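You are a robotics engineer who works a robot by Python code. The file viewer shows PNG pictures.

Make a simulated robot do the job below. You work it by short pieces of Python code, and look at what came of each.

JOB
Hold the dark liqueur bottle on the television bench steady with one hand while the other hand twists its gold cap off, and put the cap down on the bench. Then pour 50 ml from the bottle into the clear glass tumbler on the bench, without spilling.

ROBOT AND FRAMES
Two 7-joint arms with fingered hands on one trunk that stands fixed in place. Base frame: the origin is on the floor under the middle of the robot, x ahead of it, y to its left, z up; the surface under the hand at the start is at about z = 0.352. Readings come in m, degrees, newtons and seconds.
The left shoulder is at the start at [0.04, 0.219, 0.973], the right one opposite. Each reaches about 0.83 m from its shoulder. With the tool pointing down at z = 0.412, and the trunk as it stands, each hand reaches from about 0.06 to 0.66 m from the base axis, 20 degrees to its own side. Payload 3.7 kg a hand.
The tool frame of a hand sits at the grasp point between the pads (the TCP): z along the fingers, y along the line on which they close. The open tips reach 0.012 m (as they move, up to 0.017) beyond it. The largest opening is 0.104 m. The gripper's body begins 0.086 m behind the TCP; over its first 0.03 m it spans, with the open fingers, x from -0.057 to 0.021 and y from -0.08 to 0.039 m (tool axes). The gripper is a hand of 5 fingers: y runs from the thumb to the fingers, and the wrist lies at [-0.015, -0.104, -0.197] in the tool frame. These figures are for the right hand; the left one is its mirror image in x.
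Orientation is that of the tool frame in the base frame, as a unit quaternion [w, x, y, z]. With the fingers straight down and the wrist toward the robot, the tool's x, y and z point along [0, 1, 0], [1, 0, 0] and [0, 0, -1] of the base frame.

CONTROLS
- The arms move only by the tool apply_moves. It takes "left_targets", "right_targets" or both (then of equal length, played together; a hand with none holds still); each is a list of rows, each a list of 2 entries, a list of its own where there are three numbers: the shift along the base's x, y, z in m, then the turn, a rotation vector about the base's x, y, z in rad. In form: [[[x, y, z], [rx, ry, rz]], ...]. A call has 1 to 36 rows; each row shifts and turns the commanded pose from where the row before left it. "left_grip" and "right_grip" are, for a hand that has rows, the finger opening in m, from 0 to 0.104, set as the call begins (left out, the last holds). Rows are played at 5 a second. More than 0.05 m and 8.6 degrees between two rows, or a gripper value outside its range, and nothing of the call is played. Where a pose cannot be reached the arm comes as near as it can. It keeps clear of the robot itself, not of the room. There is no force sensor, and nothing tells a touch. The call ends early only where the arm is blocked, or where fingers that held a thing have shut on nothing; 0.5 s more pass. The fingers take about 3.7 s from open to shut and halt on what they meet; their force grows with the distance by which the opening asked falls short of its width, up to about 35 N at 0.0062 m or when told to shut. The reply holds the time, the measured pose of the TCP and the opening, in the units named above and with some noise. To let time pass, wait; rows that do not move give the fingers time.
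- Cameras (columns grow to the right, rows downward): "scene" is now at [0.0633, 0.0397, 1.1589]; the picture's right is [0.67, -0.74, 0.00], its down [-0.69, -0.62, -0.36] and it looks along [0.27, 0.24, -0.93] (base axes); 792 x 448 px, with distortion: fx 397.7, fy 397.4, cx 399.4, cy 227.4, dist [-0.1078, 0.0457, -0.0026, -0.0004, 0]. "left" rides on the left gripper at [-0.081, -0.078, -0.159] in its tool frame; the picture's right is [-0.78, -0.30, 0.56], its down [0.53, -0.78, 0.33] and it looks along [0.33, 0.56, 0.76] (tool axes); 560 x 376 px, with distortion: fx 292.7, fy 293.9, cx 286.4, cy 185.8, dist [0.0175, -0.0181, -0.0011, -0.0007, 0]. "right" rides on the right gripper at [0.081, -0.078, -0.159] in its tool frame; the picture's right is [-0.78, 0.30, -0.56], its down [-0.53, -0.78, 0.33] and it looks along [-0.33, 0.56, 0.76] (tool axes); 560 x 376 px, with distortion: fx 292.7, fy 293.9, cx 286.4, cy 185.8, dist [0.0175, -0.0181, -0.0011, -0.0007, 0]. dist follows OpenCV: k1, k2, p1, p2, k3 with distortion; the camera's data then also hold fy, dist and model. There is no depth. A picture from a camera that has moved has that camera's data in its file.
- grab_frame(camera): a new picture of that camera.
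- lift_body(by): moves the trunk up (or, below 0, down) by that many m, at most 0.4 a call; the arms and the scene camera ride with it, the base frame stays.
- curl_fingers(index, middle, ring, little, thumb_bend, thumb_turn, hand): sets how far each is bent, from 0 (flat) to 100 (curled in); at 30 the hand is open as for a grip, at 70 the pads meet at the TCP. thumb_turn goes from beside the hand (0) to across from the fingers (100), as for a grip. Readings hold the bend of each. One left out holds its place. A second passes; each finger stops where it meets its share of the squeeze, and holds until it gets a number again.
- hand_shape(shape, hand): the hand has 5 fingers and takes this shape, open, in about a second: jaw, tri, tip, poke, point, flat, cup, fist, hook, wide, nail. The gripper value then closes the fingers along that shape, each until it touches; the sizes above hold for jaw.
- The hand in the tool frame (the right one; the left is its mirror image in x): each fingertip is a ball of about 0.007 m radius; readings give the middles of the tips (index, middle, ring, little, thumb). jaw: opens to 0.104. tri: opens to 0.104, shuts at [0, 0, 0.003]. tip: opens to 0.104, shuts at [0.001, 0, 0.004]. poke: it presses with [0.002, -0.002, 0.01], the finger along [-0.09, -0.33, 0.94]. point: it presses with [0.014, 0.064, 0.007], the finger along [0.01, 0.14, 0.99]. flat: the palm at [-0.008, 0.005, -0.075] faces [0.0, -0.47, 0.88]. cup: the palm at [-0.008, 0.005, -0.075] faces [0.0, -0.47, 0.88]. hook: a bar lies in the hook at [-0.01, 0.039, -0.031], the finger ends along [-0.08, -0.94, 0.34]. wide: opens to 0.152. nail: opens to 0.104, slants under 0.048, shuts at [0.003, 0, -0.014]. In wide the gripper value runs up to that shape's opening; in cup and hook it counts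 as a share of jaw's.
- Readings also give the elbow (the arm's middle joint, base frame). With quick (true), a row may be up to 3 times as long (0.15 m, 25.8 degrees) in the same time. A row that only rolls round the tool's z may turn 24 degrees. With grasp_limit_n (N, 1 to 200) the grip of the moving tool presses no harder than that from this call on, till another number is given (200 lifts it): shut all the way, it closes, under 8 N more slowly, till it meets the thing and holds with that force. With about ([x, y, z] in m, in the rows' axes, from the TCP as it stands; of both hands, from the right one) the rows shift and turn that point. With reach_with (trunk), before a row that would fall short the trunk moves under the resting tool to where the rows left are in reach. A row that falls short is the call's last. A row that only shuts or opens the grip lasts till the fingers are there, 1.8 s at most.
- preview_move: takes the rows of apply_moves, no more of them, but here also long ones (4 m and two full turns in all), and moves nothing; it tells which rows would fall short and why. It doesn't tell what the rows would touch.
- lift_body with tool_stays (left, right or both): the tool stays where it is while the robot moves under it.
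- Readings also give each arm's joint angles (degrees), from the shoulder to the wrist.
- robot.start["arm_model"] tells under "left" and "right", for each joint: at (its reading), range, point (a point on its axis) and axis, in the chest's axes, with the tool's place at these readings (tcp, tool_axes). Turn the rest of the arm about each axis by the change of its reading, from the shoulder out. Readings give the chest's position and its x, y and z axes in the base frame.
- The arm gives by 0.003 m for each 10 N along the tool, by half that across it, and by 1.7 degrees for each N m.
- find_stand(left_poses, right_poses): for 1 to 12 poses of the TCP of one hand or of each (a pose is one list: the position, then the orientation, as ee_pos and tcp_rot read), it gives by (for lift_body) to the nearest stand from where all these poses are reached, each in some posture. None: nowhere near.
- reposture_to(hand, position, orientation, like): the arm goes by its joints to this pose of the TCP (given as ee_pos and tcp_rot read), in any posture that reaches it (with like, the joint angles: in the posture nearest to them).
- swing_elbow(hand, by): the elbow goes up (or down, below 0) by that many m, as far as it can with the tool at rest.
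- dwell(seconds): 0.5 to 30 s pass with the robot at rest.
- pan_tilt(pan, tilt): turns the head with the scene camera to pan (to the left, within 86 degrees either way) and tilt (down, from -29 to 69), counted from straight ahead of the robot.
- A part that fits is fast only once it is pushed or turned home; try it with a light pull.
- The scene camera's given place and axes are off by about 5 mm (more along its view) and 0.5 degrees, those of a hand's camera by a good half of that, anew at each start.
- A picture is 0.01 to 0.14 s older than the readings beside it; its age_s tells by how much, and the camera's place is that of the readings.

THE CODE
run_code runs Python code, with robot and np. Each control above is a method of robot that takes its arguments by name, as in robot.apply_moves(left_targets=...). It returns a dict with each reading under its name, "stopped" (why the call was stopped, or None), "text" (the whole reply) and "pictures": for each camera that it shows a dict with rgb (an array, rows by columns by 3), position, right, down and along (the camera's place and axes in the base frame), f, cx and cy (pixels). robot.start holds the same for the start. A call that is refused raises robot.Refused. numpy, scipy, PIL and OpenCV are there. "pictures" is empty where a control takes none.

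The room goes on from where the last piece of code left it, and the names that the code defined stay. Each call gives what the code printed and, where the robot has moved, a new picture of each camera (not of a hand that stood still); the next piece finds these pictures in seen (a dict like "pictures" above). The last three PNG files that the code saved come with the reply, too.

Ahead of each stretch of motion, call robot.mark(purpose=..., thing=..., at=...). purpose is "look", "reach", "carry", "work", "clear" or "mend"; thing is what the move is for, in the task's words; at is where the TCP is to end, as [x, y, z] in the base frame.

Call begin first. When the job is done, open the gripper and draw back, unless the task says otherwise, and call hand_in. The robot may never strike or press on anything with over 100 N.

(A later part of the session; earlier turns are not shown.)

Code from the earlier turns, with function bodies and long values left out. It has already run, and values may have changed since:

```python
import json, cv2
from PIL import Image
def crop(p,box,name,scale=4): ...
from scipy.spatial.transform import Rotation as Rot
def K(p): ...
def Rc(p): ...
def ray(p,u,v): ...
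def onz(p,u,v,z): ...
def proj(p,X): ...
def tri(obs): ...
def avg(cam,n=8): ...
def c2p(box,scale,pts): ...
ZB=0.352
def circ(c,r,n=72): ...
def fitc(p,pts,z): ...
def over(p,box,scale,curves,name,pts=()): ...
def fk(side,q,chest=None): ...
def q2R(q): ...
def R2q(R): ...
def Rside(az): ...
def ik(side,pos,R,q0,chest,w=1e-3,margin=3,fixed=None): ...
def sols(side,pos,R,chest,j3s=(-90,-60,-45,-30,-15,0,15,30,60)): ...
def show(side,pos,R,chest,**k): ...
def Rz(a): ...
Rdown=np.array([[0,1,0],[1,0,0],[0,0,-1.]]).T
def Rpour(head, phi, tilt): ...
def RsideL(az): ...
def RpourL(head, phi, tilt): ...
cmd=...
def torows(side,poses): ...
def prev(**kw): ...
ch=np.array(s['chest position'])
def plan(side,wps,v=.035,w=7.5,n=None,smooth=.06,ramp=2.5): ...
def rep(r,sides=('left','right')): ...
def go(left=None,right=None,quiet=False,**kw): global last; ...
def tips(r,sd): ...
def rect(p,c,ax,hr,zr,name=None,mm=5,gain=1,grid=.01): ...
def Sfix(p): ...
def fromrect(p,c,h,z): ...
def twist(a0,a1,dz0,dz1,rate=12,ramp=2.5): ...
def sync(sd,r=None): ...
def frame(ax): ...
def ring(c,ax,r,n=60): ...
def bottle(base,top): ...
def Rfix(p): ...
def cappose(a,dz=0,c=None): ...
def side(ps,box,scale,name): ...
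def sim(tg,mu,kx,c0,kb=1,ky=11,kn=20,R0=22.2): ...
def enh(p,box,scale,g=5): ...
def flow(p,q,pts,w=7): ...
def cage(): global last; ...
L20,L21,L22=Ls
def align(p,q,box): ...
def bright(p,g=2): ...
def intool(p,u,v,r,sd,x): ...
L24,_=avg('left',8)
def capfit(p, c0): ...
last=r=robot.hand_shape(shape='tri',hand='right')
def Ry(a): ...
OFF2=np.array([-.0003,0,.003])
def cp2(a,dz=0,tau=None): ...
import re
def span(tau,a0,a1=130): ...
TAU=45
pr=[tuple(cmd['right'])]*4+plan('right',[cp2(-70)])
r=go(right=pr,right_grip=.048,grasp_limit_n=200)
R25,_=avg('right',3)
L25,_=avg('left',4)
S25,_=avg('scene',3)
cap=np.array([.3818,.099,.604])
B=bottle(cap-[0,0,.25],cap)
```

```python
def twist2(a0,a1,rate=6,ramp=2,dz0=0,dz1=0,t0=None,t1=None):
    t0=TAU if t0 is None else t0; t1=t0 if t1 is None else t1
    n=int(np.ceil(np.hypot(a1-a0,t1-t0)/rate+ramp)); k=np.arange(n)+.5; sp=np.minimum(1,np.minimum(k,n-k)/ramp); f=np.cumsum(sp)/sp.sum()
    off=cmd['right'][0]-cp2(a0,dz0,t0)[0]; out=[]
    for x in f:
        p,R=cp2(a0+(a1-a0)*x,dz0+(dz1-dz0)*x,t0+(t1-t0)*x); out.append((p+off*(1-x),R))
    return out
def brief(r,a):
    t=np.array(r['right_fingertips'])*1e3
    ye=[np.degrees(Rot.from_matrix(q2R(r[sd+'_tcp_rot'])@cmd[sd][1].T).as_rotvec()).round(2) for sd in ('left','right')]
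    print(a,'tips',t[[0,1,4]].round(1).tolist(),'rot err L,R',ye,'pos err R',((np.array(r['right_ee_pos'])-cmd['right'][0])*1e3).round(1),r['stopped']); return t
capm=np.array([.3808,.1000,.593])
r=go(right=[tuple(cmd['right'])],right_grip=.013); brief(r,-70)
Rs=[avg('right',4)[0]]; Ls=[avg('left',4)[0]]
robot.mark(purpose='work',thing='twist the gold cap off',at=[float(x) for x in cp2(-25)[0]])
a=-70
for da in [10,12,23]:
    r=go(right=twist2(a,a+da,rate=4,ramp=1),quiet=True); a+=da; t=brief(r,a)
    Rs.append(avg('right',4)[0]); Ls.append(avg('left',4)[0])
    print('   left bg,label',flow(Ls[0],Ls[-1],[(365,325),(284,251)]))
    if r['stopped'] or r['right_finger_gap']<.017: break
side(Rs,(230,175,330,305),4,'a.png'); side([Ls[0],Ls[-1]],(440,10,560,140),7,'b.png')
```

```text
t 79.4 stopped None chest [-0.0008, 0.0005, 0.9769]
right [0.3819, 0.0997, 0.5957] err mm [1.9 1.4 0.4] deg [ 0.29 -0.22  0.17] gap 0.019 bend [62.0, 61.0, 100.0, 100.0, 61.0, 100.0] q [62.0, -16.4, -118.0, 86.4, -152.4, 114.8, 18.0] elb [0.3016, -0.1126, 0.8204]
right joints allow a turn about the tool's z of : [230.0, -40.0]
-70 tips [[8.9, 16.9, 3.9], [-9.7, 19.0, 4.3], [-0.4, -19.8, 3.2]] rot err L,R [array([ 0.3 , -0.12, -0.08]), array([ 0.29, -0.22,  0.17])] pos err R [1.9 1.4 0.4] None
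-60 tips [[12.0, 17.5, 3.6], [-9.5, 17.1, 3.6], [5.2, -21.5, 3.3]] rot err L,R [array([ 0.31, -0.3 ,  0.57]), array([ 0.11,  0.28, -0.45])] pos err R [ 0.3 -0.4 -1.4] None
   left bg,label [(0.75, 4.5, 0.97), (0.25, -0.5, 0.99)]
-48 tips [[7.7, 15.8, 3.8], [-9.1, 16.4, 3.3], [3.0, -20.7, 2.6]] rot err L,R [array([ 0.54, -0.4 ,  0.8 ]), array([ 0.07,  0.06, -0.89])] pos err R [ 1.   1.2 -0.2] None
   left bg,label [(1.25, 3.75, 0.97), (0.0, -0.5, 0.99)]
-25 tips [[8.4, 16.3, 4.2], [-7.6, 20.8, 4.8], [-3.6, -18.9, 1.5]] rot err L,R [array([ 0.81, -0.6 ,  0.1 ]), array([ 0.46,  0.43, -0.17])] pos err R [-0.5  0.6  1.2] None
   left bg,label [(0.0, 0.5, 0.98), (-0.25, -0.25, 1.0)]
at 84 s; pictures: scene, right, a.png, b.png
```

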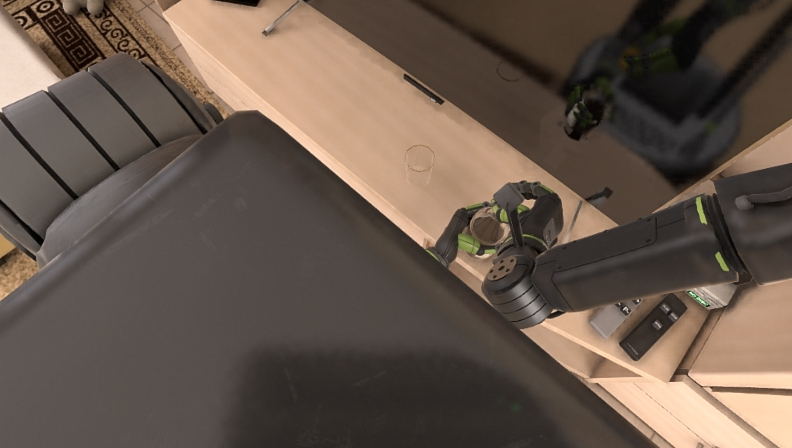

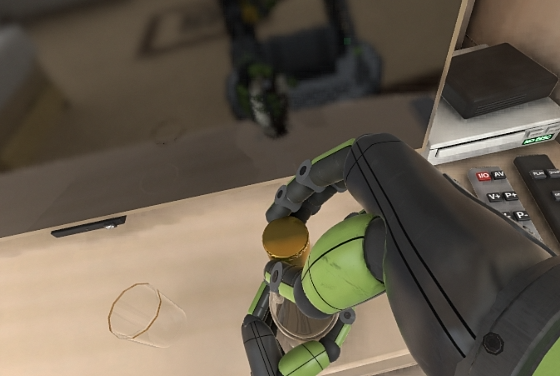

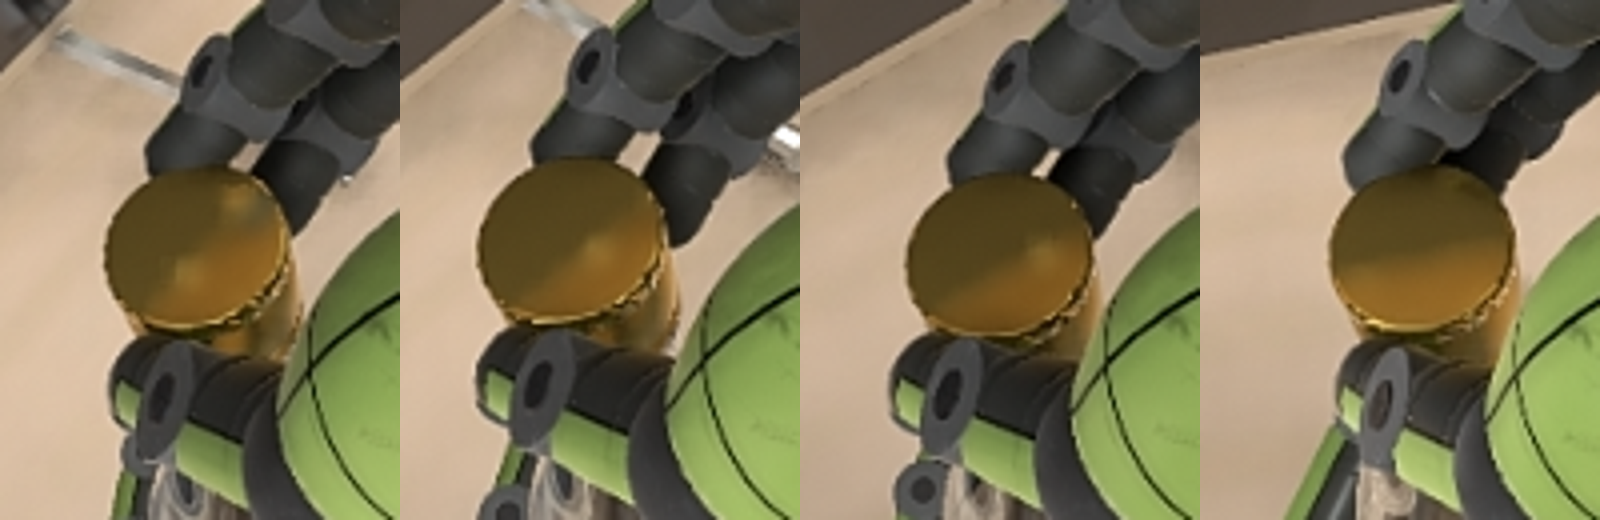

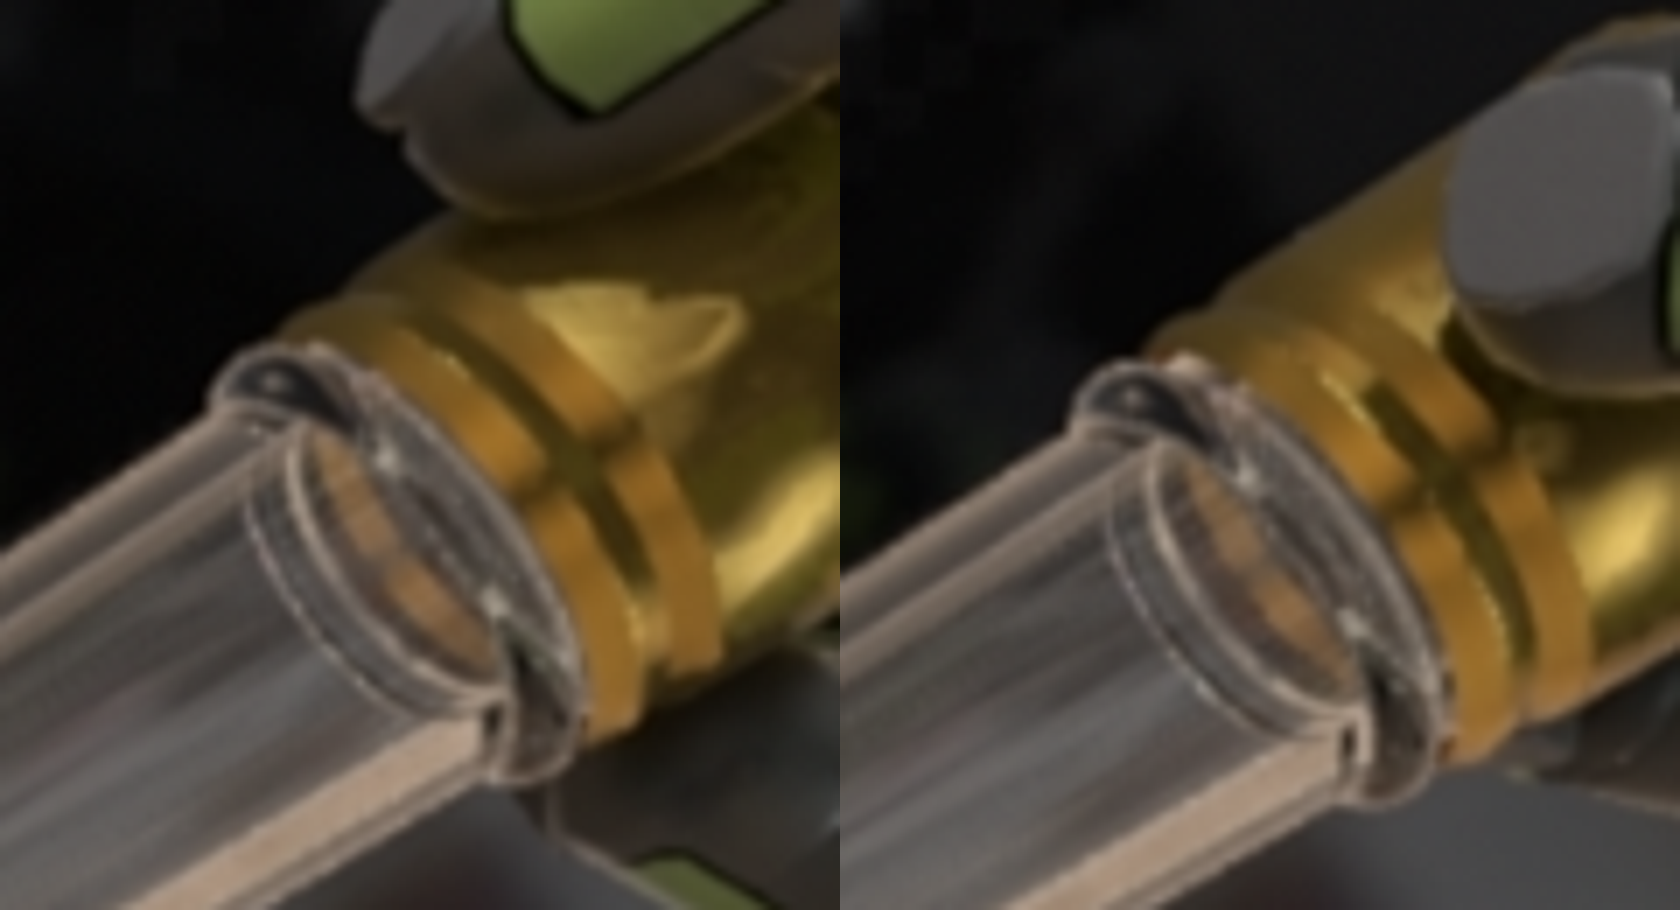

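```python
def strip(qs,name='a.png'):
    ims=[]
    for q in qs:
        im,z=align(L20,q,(465,55,528,130))
        s_,w_=np.meshgrid(np.arange(50,-20,-.1),np.arange(-45,45,.3),indexing='ij')
        ims.append(cv2.remap(im,(497+.8*s_+.6*w_).astype(np.float32),(92-.6*s_+.8*w_).astype(np.float32),cv2.INTER_CUBIC))
    o=np.hstack(ims); o[[170,225,315,412],::6]=(0,255,255)
    Image.fromarray(o).save(name)
strip([L24]+Ls); L26=Ls[-1]
```

```text
at 84 s; pictures: a.png
```

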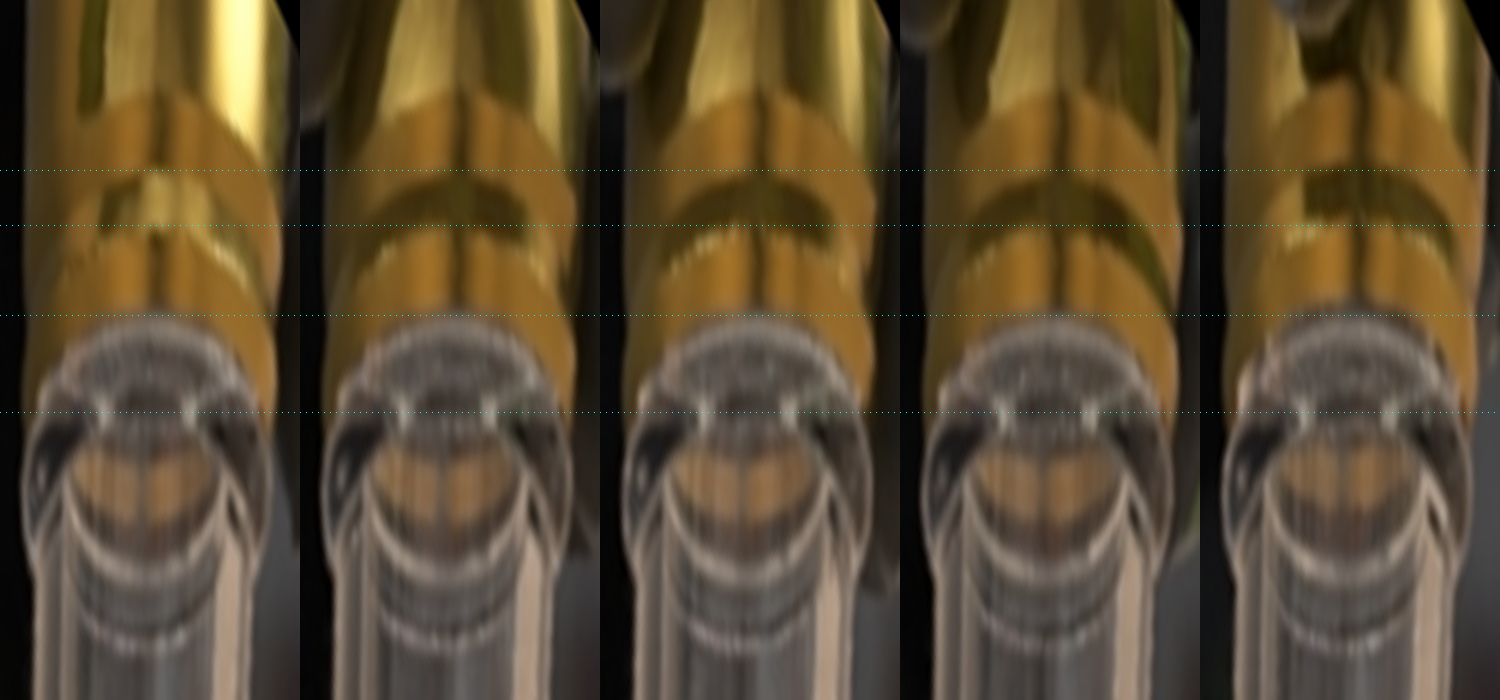

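```python
robot.mark(purpose='work',thing='twist the gold cap off',at=[float(x) for x in cp2(75,0,20)[0]])
capm=np.array([.3808,.0995,.5948])
pr=[tuple(cmd['right'])]*3+twist2(-25,-62,rate=8,t0=45,t1=20)
TAU=20
r=go(right=pr,right_grip=.042,quiet=True); brief(r,-62)
r=go(right=[tuple(cmd['right'])],right_grip=.015,grasp_limit_n=14,quiet=True); brief(r,-62)
Rs=[avg('right',2)[0]]; Ls=[avg('left',4)[0]]
a=-62; dz=0
for da in [62,70]:
    r=go(right=twist2(a,a+da,rate=7,ramp=2,dz0=dz,dz1=dz+da/360*.006),quiet=True); a+=da; dz+=da/360*.006; t=brief(r,a)
    Rs.append(avg('right',2)[0]); Ls.append(avg('left',4)[0])
    if r['stopped'] or r['right_finger_gap']<.017 or abs(t[0,1]-t[1,1])>8 or abs(t[4,0])>7: break
rep(r)
side(Rs,(230,175,330,305),4,'a.png'); strip([L24]+Ls,'b.png')
```

```text
-62 tips [[9.5, 27.9, 3.6], [-8.4, 28.5, 3.6], [-0.6, -28.8, 3.0]] rot err L,R [array([ 0.57, -0.32,  0.1 ]), array([ 0.44, -0.19, -0.19])] pos err R [ 0.9 -0.5  0.7] None
-62 tips [[8.5, 20.6, 3.0], [-8.1, 19.1, 3.7], [0.1, -18.9, 2.9]] rot err L,R [array([ 0.7 , -0.2 ,  0.03]), array([ 0.39, -0.07, -0.1 ])] pos err R [0.9 0.  0.3] None
0 tips [[9.4, 19.8, 4.2], [-8.1, 19.1, 3.7], [0.0, -20.0, 3.3]] rot err L,R [array([ 0.52, -0.22,  0.21]), array([ 0.2 , -0.05, -0.67])] pos err R [1.  0.1 0.2] None
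70 tips [[8.7, 19.3, 4.0], [-9.3, 19.0, 4.3], [0.0, -20.0, 3.3]] rot err L,R [array([ 0.52, -0.22,  0.21]), array([-0.  ,  0.02, -0.59])] pos err R [ 1.3  1.  -1.3] None
t 94.0 stopped None chest [-0.0004, 0.0003, 0.9774]
left [0.407, 0.0811, 0.4514] err mm [-1.6  1.2  1.4] deg [ 0.52 -0.22  0.21] gap 0.0391 bend [59.0, 64.0, 60.0, 51.0, 50.0, 100.0] q [-8.7, -9.4, 2.8, 50.8, 163.7, -47.9, -88.4] elb [0.0113, 0.1716, 0.6637]
right [0.3828, 0.1002, 0.5986] err mm [ 1.3  1.  -1.3] deg [-0.    0.02 -0.59] gap 0.0236 bend [61.0, 61.0, 100.0, 100.0, 61.0, 100.0] q [99.9, -3.5, -146.7, 86.8, -140.2, -14.0, -92.7] elb [0.3549, -0.1894, 1.0121]
right joints allow a turn about the tool's z of : [150.0, -50.0]
at 94 s; pictures: scene, right, a.png, b.png
```

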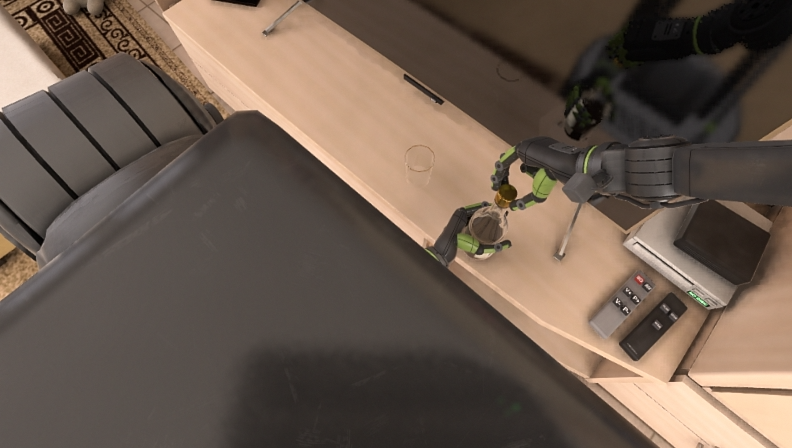

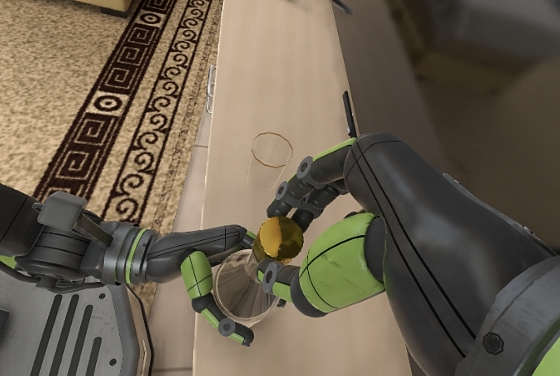

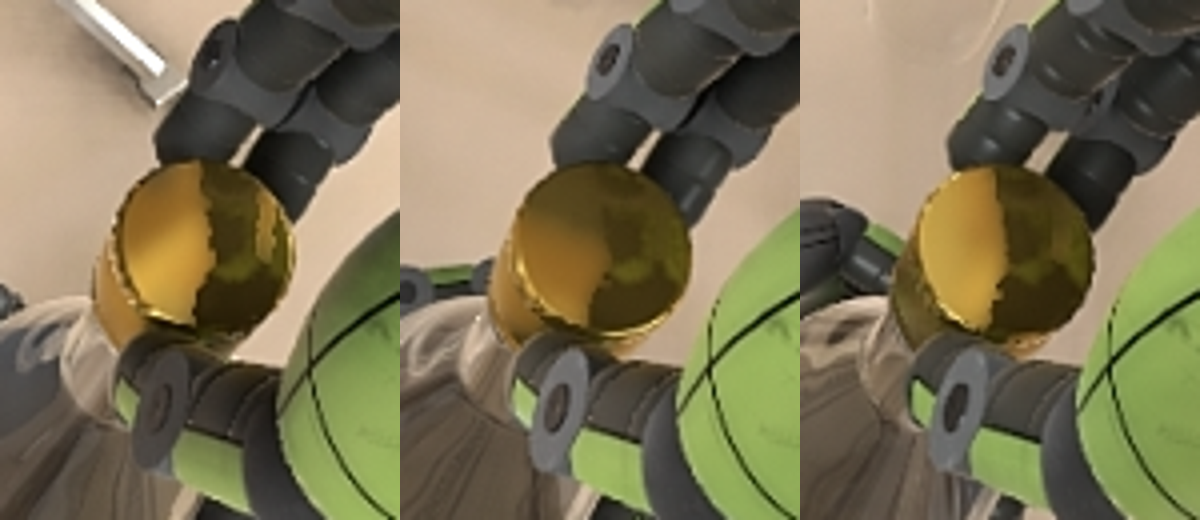

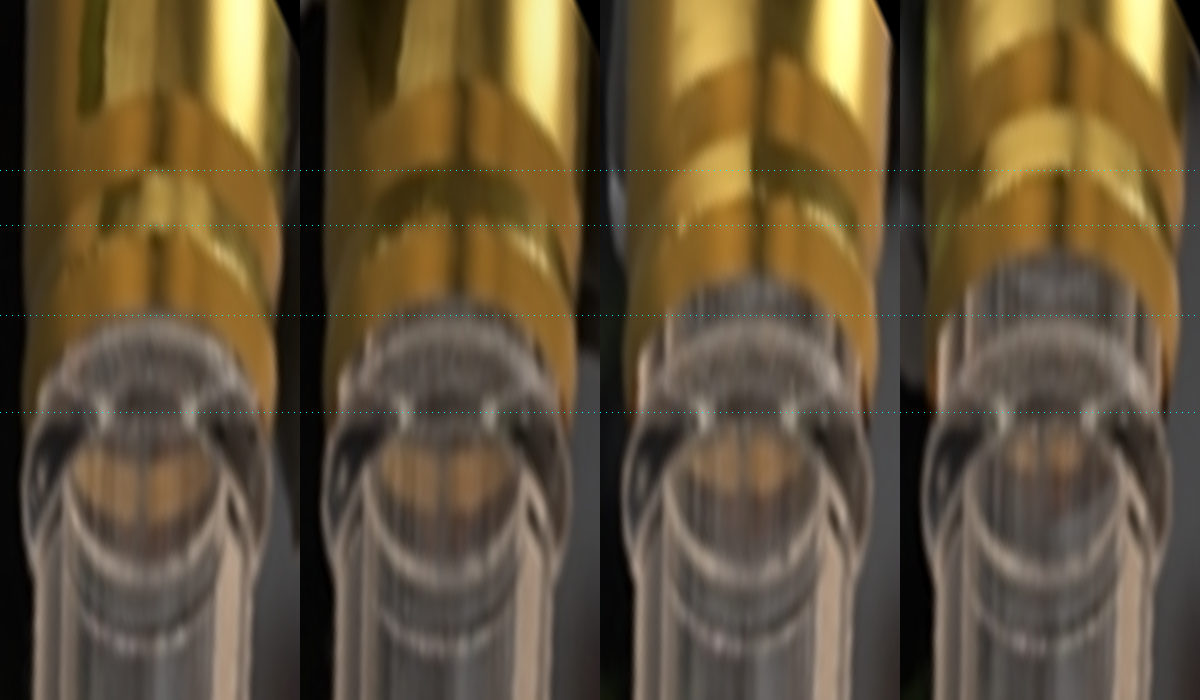

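```python
def stroke(a_from,rise,a1=70,pull=.0015):
    pr=[tuple(cmd['right'])]*2+twist2(a_from,-62,rate=8.4,dz0=rise,dz1=rise)
    r=go(right=pr,right_grip=.042,quiet=True); brief(r,-62)
    r=go(right=[tuple(cmd['right'])],right_grip=.015,grasp_limit_n=14,quiet=True); t=brief(r,-62)
    l0=avg('left',3)[0]
    if r['right_finger_gap']>.018 and abs(t[0,1]-t[1,1])<6:
        r=go(right=twist2(-62,a1,rate=7.5,dz0=rise,dz1=rise+(a1+62)/360*.004+pull),quiet=True); brief(r,a1)
    return l0,avg('left',3)[0]
l0,l1=stroke(70,.002)
rep(last); side([l0,l1],(440,10,560,140),6,'a.png'); strip([L24,l0,l1],'b.png')
```

```text
-62 tips [[8.9, 27.3, 4.0], [-8.4, 28.4, 3.0], [0.7, -28.9, 2.6]] rot err L,R [array([ 0.37, -0.16, -0.  ]), array([ 0.28, -0.47, -0.23])] pos err R [ 0.3 -1.2 -0.4] None
-62 tips [[9.4, 19.5, 3.9], [-9.0, 18.6, 2.9], [0.2, -19.7, 1.9]] rot err L,R [array([ 0.45, -0.19, -0.08]), array([ 0.14, -0.38, -0.25])] pos err R [ 1.2  0.1 -1.4] None
70 tips [[9.2, 18.2, 4.5], [-9.0, 18.6, 2.9], [-1.0, -20.3, 2.1]] rot err L,R [array([ 0.48, -0.11, -0.05]), array([-0.14,  0.61,  0.04])] pos err R [ 1.1 -0.5  0. ] None
t 105.3 stopped None chest [0.0002, 0.0006, 0.9772]
left [0.4072, 0.081, 0.4514] err mm [-1.4  1.1  1.4] deg [ 0.48 -0.11 -0.05] gap 0.0396 bend [59.0, 64.0, 60.0, 51.0, 50.0, 100.0] q [-8.7, -9.3, 2.8, 50.8, 163.7, -47.8, -88.3] elb [0.0145, 0.1661, 0.6607]
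right [0.3826, 0.0987, 0.6027] err mm [ 1.1 -0.5  0. ] deg [-0.14  0.61  0.04] gap 0.0262 bend [61.0, 61.0, 100.0, 100.0, 59.0, 100.0] q [99.8, -3.1, -146.0, 86.3, -145.5, -14.9, -87.7] elb [0.3547, -0.1916, 1.0097]
right joints allow a turn about the tool's z of : [90.0, -50.0]
at 105 s; pictures: scene, a.png, b.png
```

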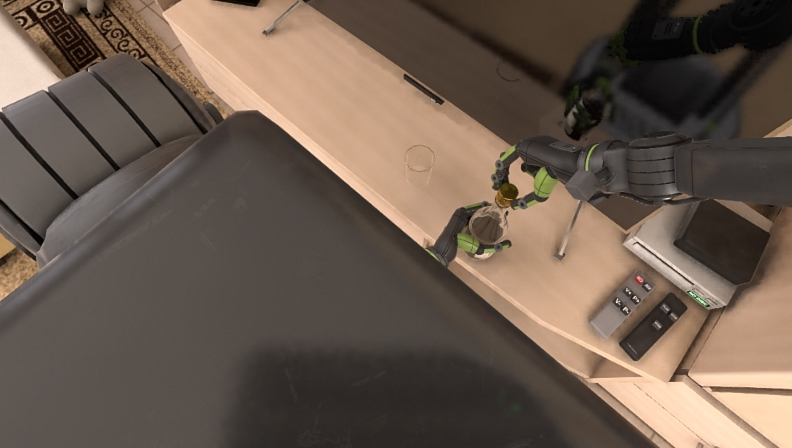

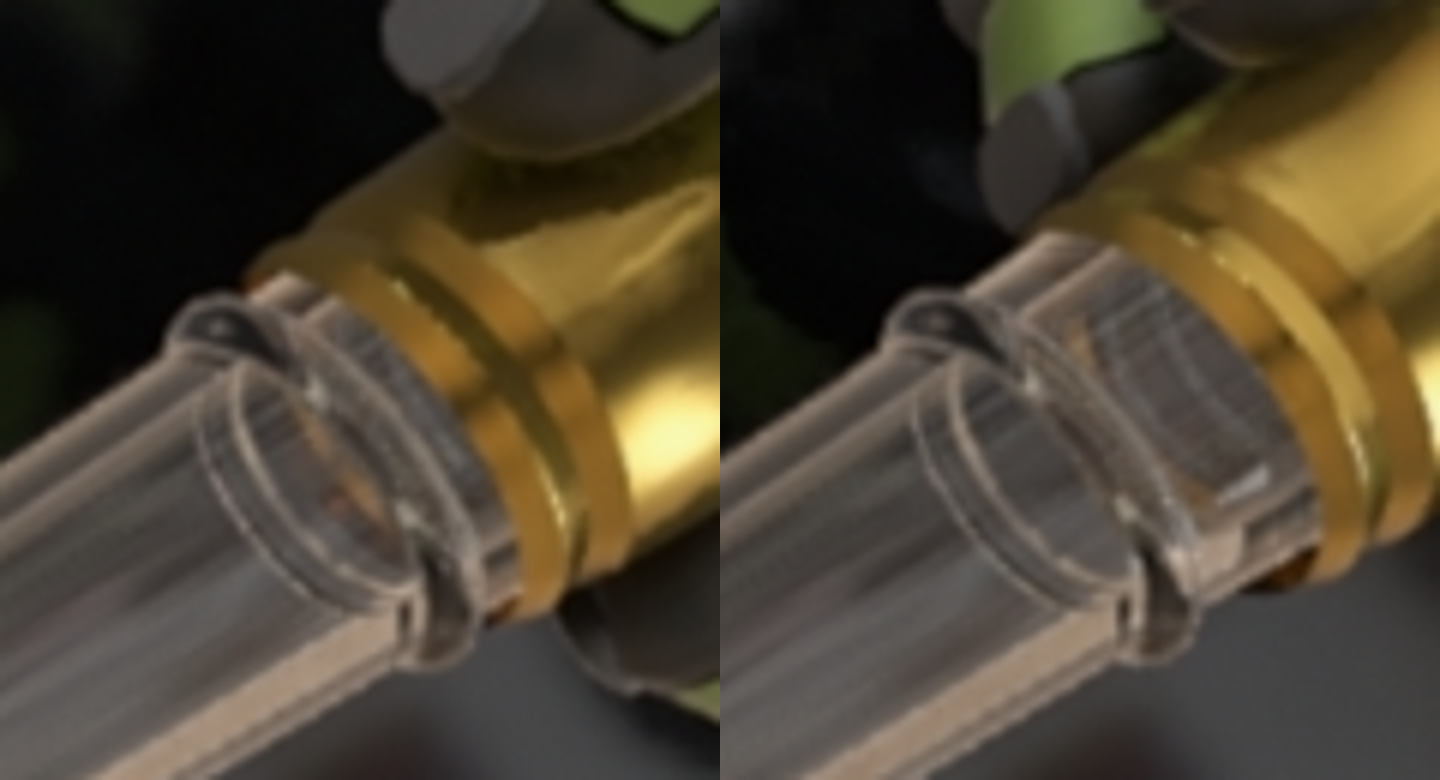

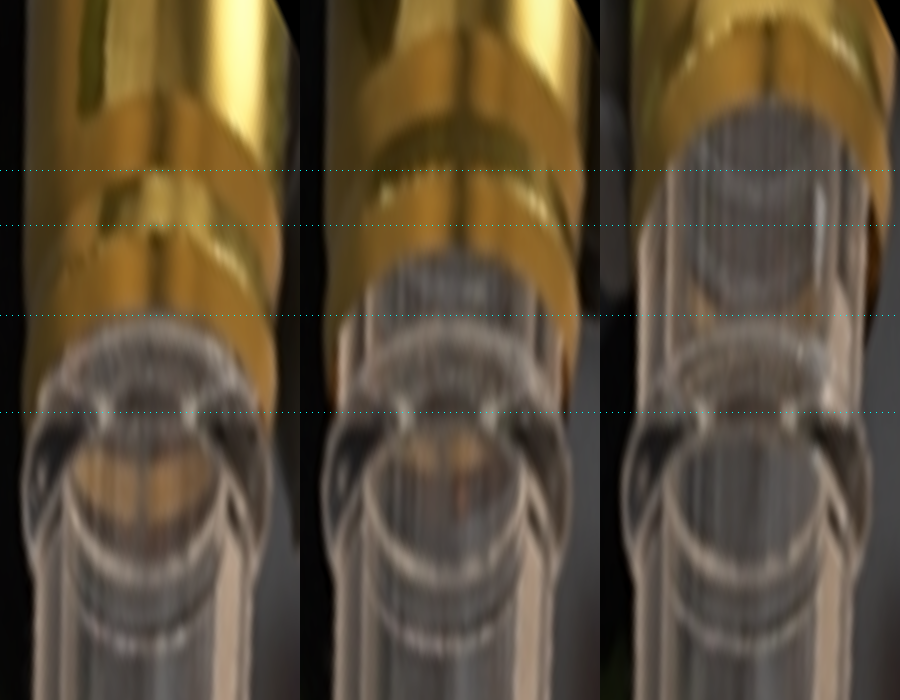

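```python
capspot=np.array([.405,-.075,ZB])
robot.mark(purpose='carry',thing='gold cap',at=[.405,-.075,.371])
p,R=cmd['right']
r=go(right=plan('right',[(p+[-.0005,0,.04],R)],v=.008,ramp=2)); rep(r,['left']); brief(r,70)
R27,_=avg('right',4); L27,_=avg('left',6); S27,_=avg('scene',4)
crop(L27,(300,0,560,240),'a.png',4); crop(R27,(190,110,370,350),'b.png',4); crop(S27,(440,140,580,280),'c.png',7)
```

```text
t 107.2 stopped None chest [0.0002, 0.0004, 0.9765]
right [0.3813, 0.0993, 0.6421] err mm [ 0.3  0.1 -0.6] deg [-0.22  0.51 -0.29] gap 0.026 bend [61.0, 61.0, 100.0, 100.0, 59.0, 100.0] q [106.4, -2.2, -145.1, 91.0, -147.1, -15.4, -82.8] elb [0.3499, -0.198, 1.046]
right joints allow a turn about the tool's z of : [60.0, -60.0]
t 107.2 stopped None chest [0.0002, 0.0004, 0.9765]
left [0.4072, 0.0809, 0.4512] err mm [-1.4  1.   1.2] deg [ 0.48 -0.11 -0.05] gap 0.0395 bend [59.0, 64.0, 60.0, 51.0, 50.0, 100.0] q [-8.8, -9.3, 2.7, 51.1, 163.7, -47.6, -88.2] elb [0.0139, 0.1708, 0.657]
right joints allow a turn about the tool's z of : [60.0, -60.0]
70 tips [[9.2, 18.2, 4.5], [-9.0, 18.6, 2.9], [0.7, -19.8, 2.0]] rot err L,R [array([ 0.48, -0.11, -0.05]), array([-0.22,  0.51, -0.29])] pos err R [ 0.3  0.1 -0.6] None
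at 107 s; pictures: scene, right, a.png, b.png, c.png
```

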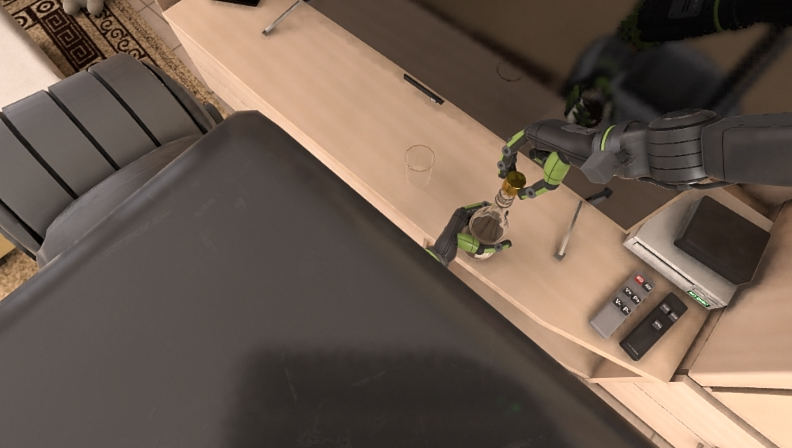

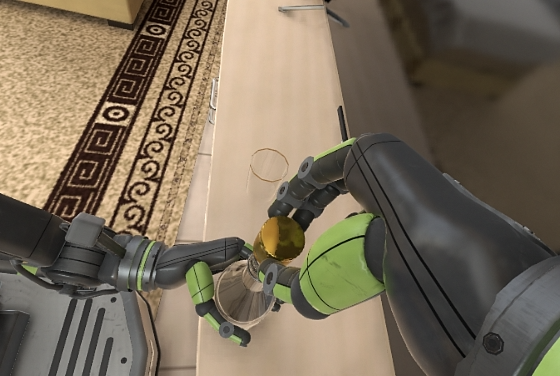

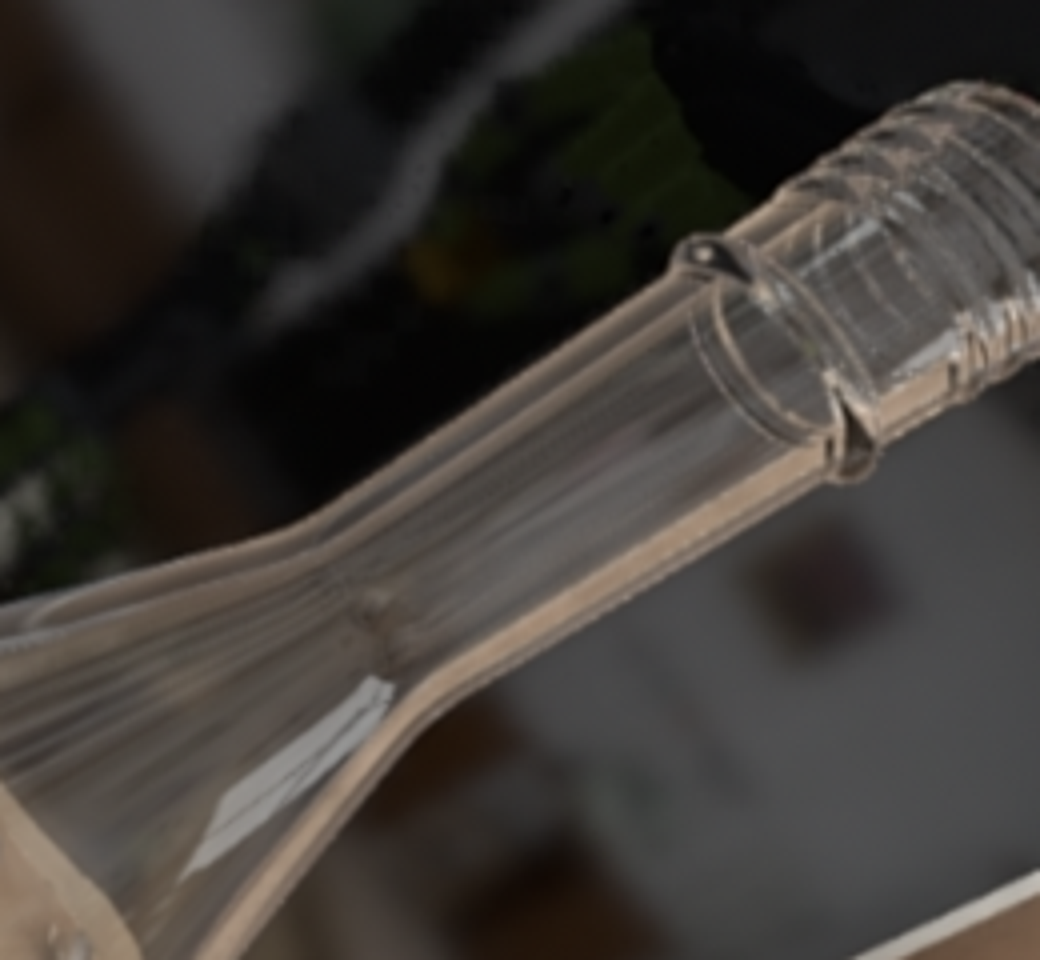

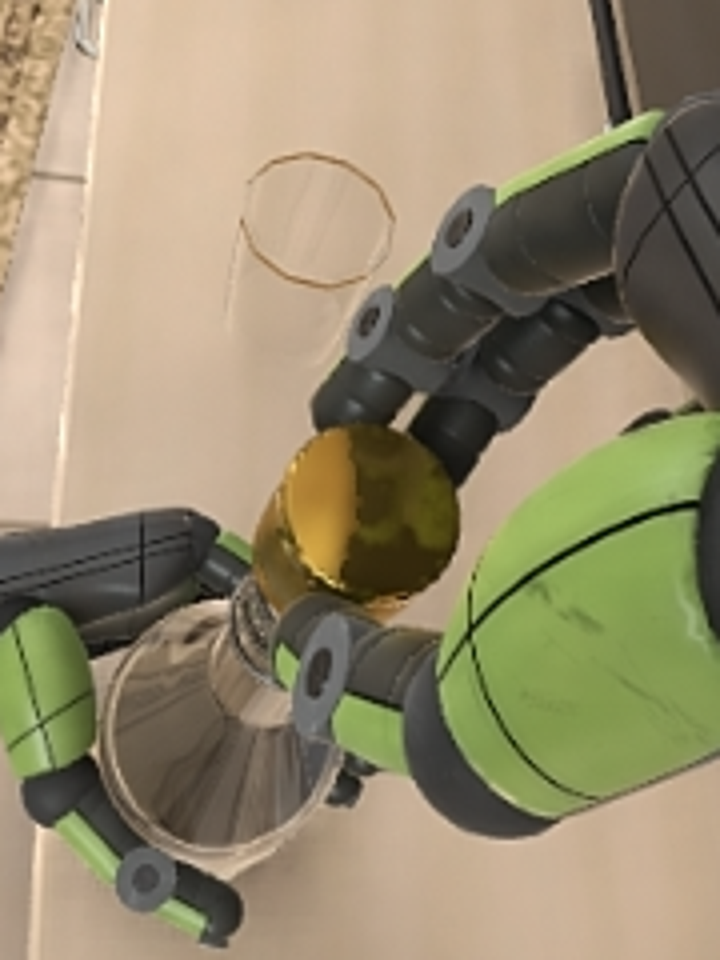

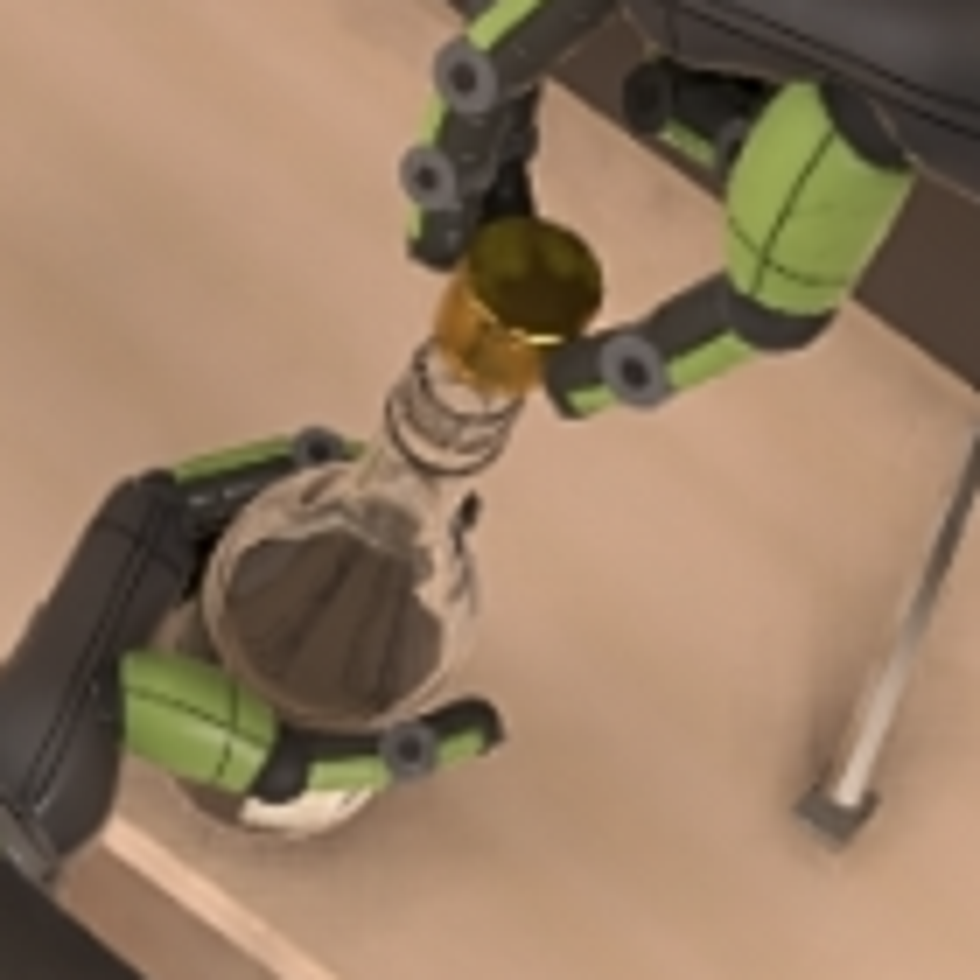

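```python
Rc_=Rz(20)@Rdown@Ry(20); p,R=cmd['right']
pr=plan('right',[([.388,-.02,.62],Rz(50)@Rdown@Ry(20)),([.395,-.08,.50],Rz(25)@Rdown@Ry(20)),([.395,-.08,.385],Rc_)],v=.035,ramp=3)
prev(right=pr+[([.395,-.08,.368],Rc_)])
robot.mark(purpose='carry',thing='gold cap',at=[.395,-.08,.37])
t_=robot.preview_move(right_targets=torows('right',pr))
if 'every row' in t_['text']:
    r=go(right=pr); brief(r,20)
    R28,_=avg('right',4); S28,_=avg('scene',4)
    c0=np.array(r['right_ee_pos'])+Rc_@OFF2
    cc=[circ(c0+[0,0,.0105],.015),circ(c0+[0,0,-.015],.015),circ([c0[0],c0[1],ZB],.015)]
    over(Rfix(R28),(210,170,350,310),7,cc,'a.png'); over(Sfix(S28),(500,230,620,350),8,cc,'b.png')
```

```text
every row is in reach
t 110.5 stopped None chest [-0.0013, -0.0004, 0.9769]
right [0.3957, -0.0785, 0.3843] err mm [ 0.7  1.5 -0.7] deg [ 0.38  0.18 -0.47] gap 0.0257 bend [61.0, 62.0, 100.0, 100.0, 59.0, 100.0] q [26.3, 32.7, -76.1, 76.9, -157.2, 17.8, -126.0] elb [0.1689, -0.3729, 0.7273]
right joints allow a turn about the tool's z of : [10.0, -80.0]
20 tips [[7.9, 19.4, 3.6], [-8.3, 18.7, 3.5], [-1.6, -20.0, 2.6]] rot err L,R [array([ 0.48, -0.11, -0.05]), array([ 0.38,  0.18, -0.47])] pos err R [ 0.7  1.5 -0.7] None
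at 110 s; pictures: scene, right, a.png, b.png
```

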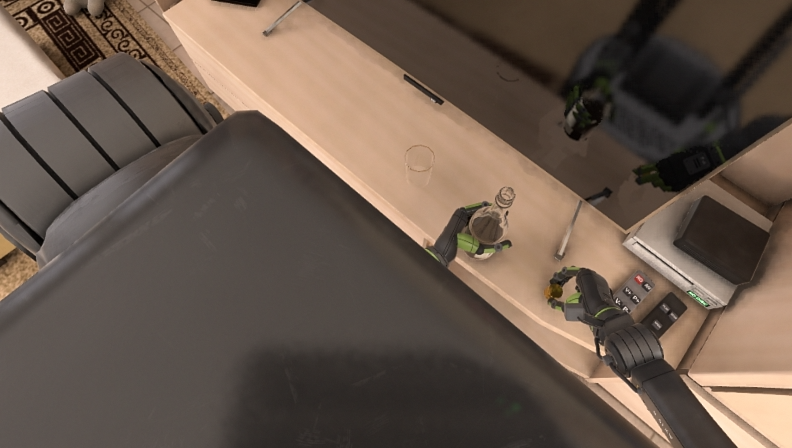

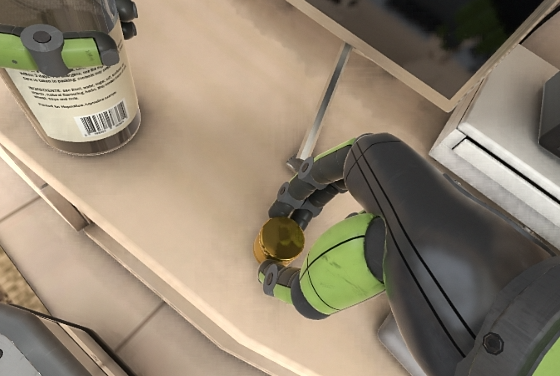

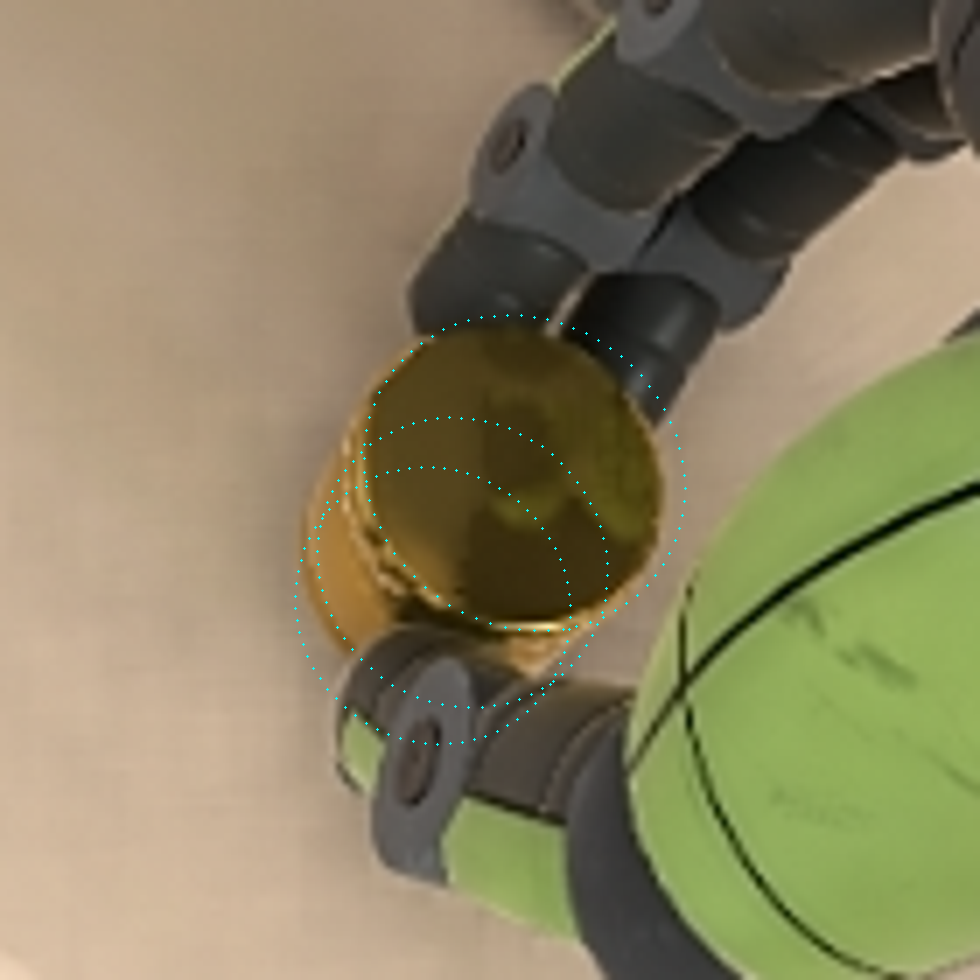

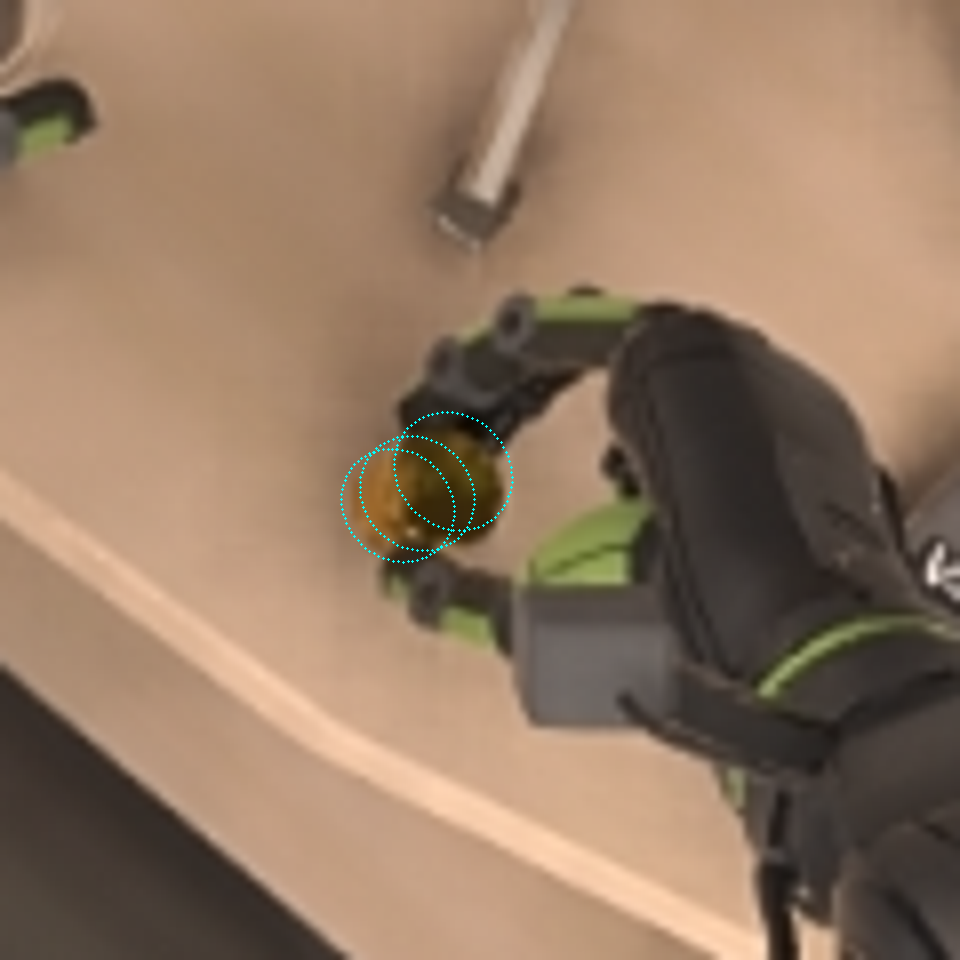

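```python
r=go(right=plan('right',[([.395,-.08,.3692],Rc_)],v=.006,ramp=1.5)); brief(r,20)
robot.mark(purpose='clear',thing='gold cap',at=[.395,-.08,.3692])
r=go(right=[tuple(cmd['right'])],right_grip=.048); brief(r,20)
R29,_=avg('right',4); S29,_=avg('scene',6); L29,_=avg('left',6); r29=r
crop(R29,(210,170,350,310),'a.png',6)
top=np.array([.3808,.0995,.604]); base=np.array([.381,.101,.3525])
B=bottle(base,top)
over(Sfix(S29),(440,175,540,275),10,B,'b.png')
over(Rfix(R29),(0,0,180,180),5,B,'c.png')
```

```text
t 112.0 stopped None chest [0.0002, -0.0001, 0.9764]
right [0.3964, -0.08, 0.3705] err mm [1.4 0.  1.3] deg [ 0.38  0.18 -0.47] gap 0.0257 bend [61.0, 62.0, 100.0, 100.0, 59.0, 100.0] q [23.7, 30.5, -72.3, 72.8, -152.3, 16.2, -134.6] elb [0.159, -0.361, 0.7153]
right joints allow a turn about the tool's z of : [10.0, -70.0]
20 tips [[7.9, 19.4, 3.6], [-8.3, 18.7, 3.5], [-1.6, -20.0, 2.6]] rot err L,R [array([ 0.42, -0.26,  0.1 ]), array([ 0.38,  0.18, -0.47])] pos err R [1.4 0.  1.3] None
t 113.5 stopped None chest [0.0001, -0.0001, 0.9764]
right [0.3963, -0.0803, 0.3705] err mm [ 1.3 -0.3  1.3] deg [ 0.38  0.18 -0.47] gap 0.0487 bend [52.0, 52.0, 96.0, 97.0, 51.0, 100.0] q [23.7, 30.5, -72.3, 72.8, -152.4, 16.3, -134.5] elb [0.1588, -0.3649, 0.715]
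right joints allow a turn about the tool's z of : [10.0, -70.0]
20 tips [[8.6, 30.6, 3.8], [-7.5, 30.3, 2.8], [-1.5, -31.5, 2.5]] rot err L,R [array([ 0.42, -0.26,  0.1 ]), array([ 0.38,  0.18, -0.47])] pos err R [ 1.3 -0.3  1.3] None
at 113 s; pictures: scene, right, a.png, b.png, c.png
```

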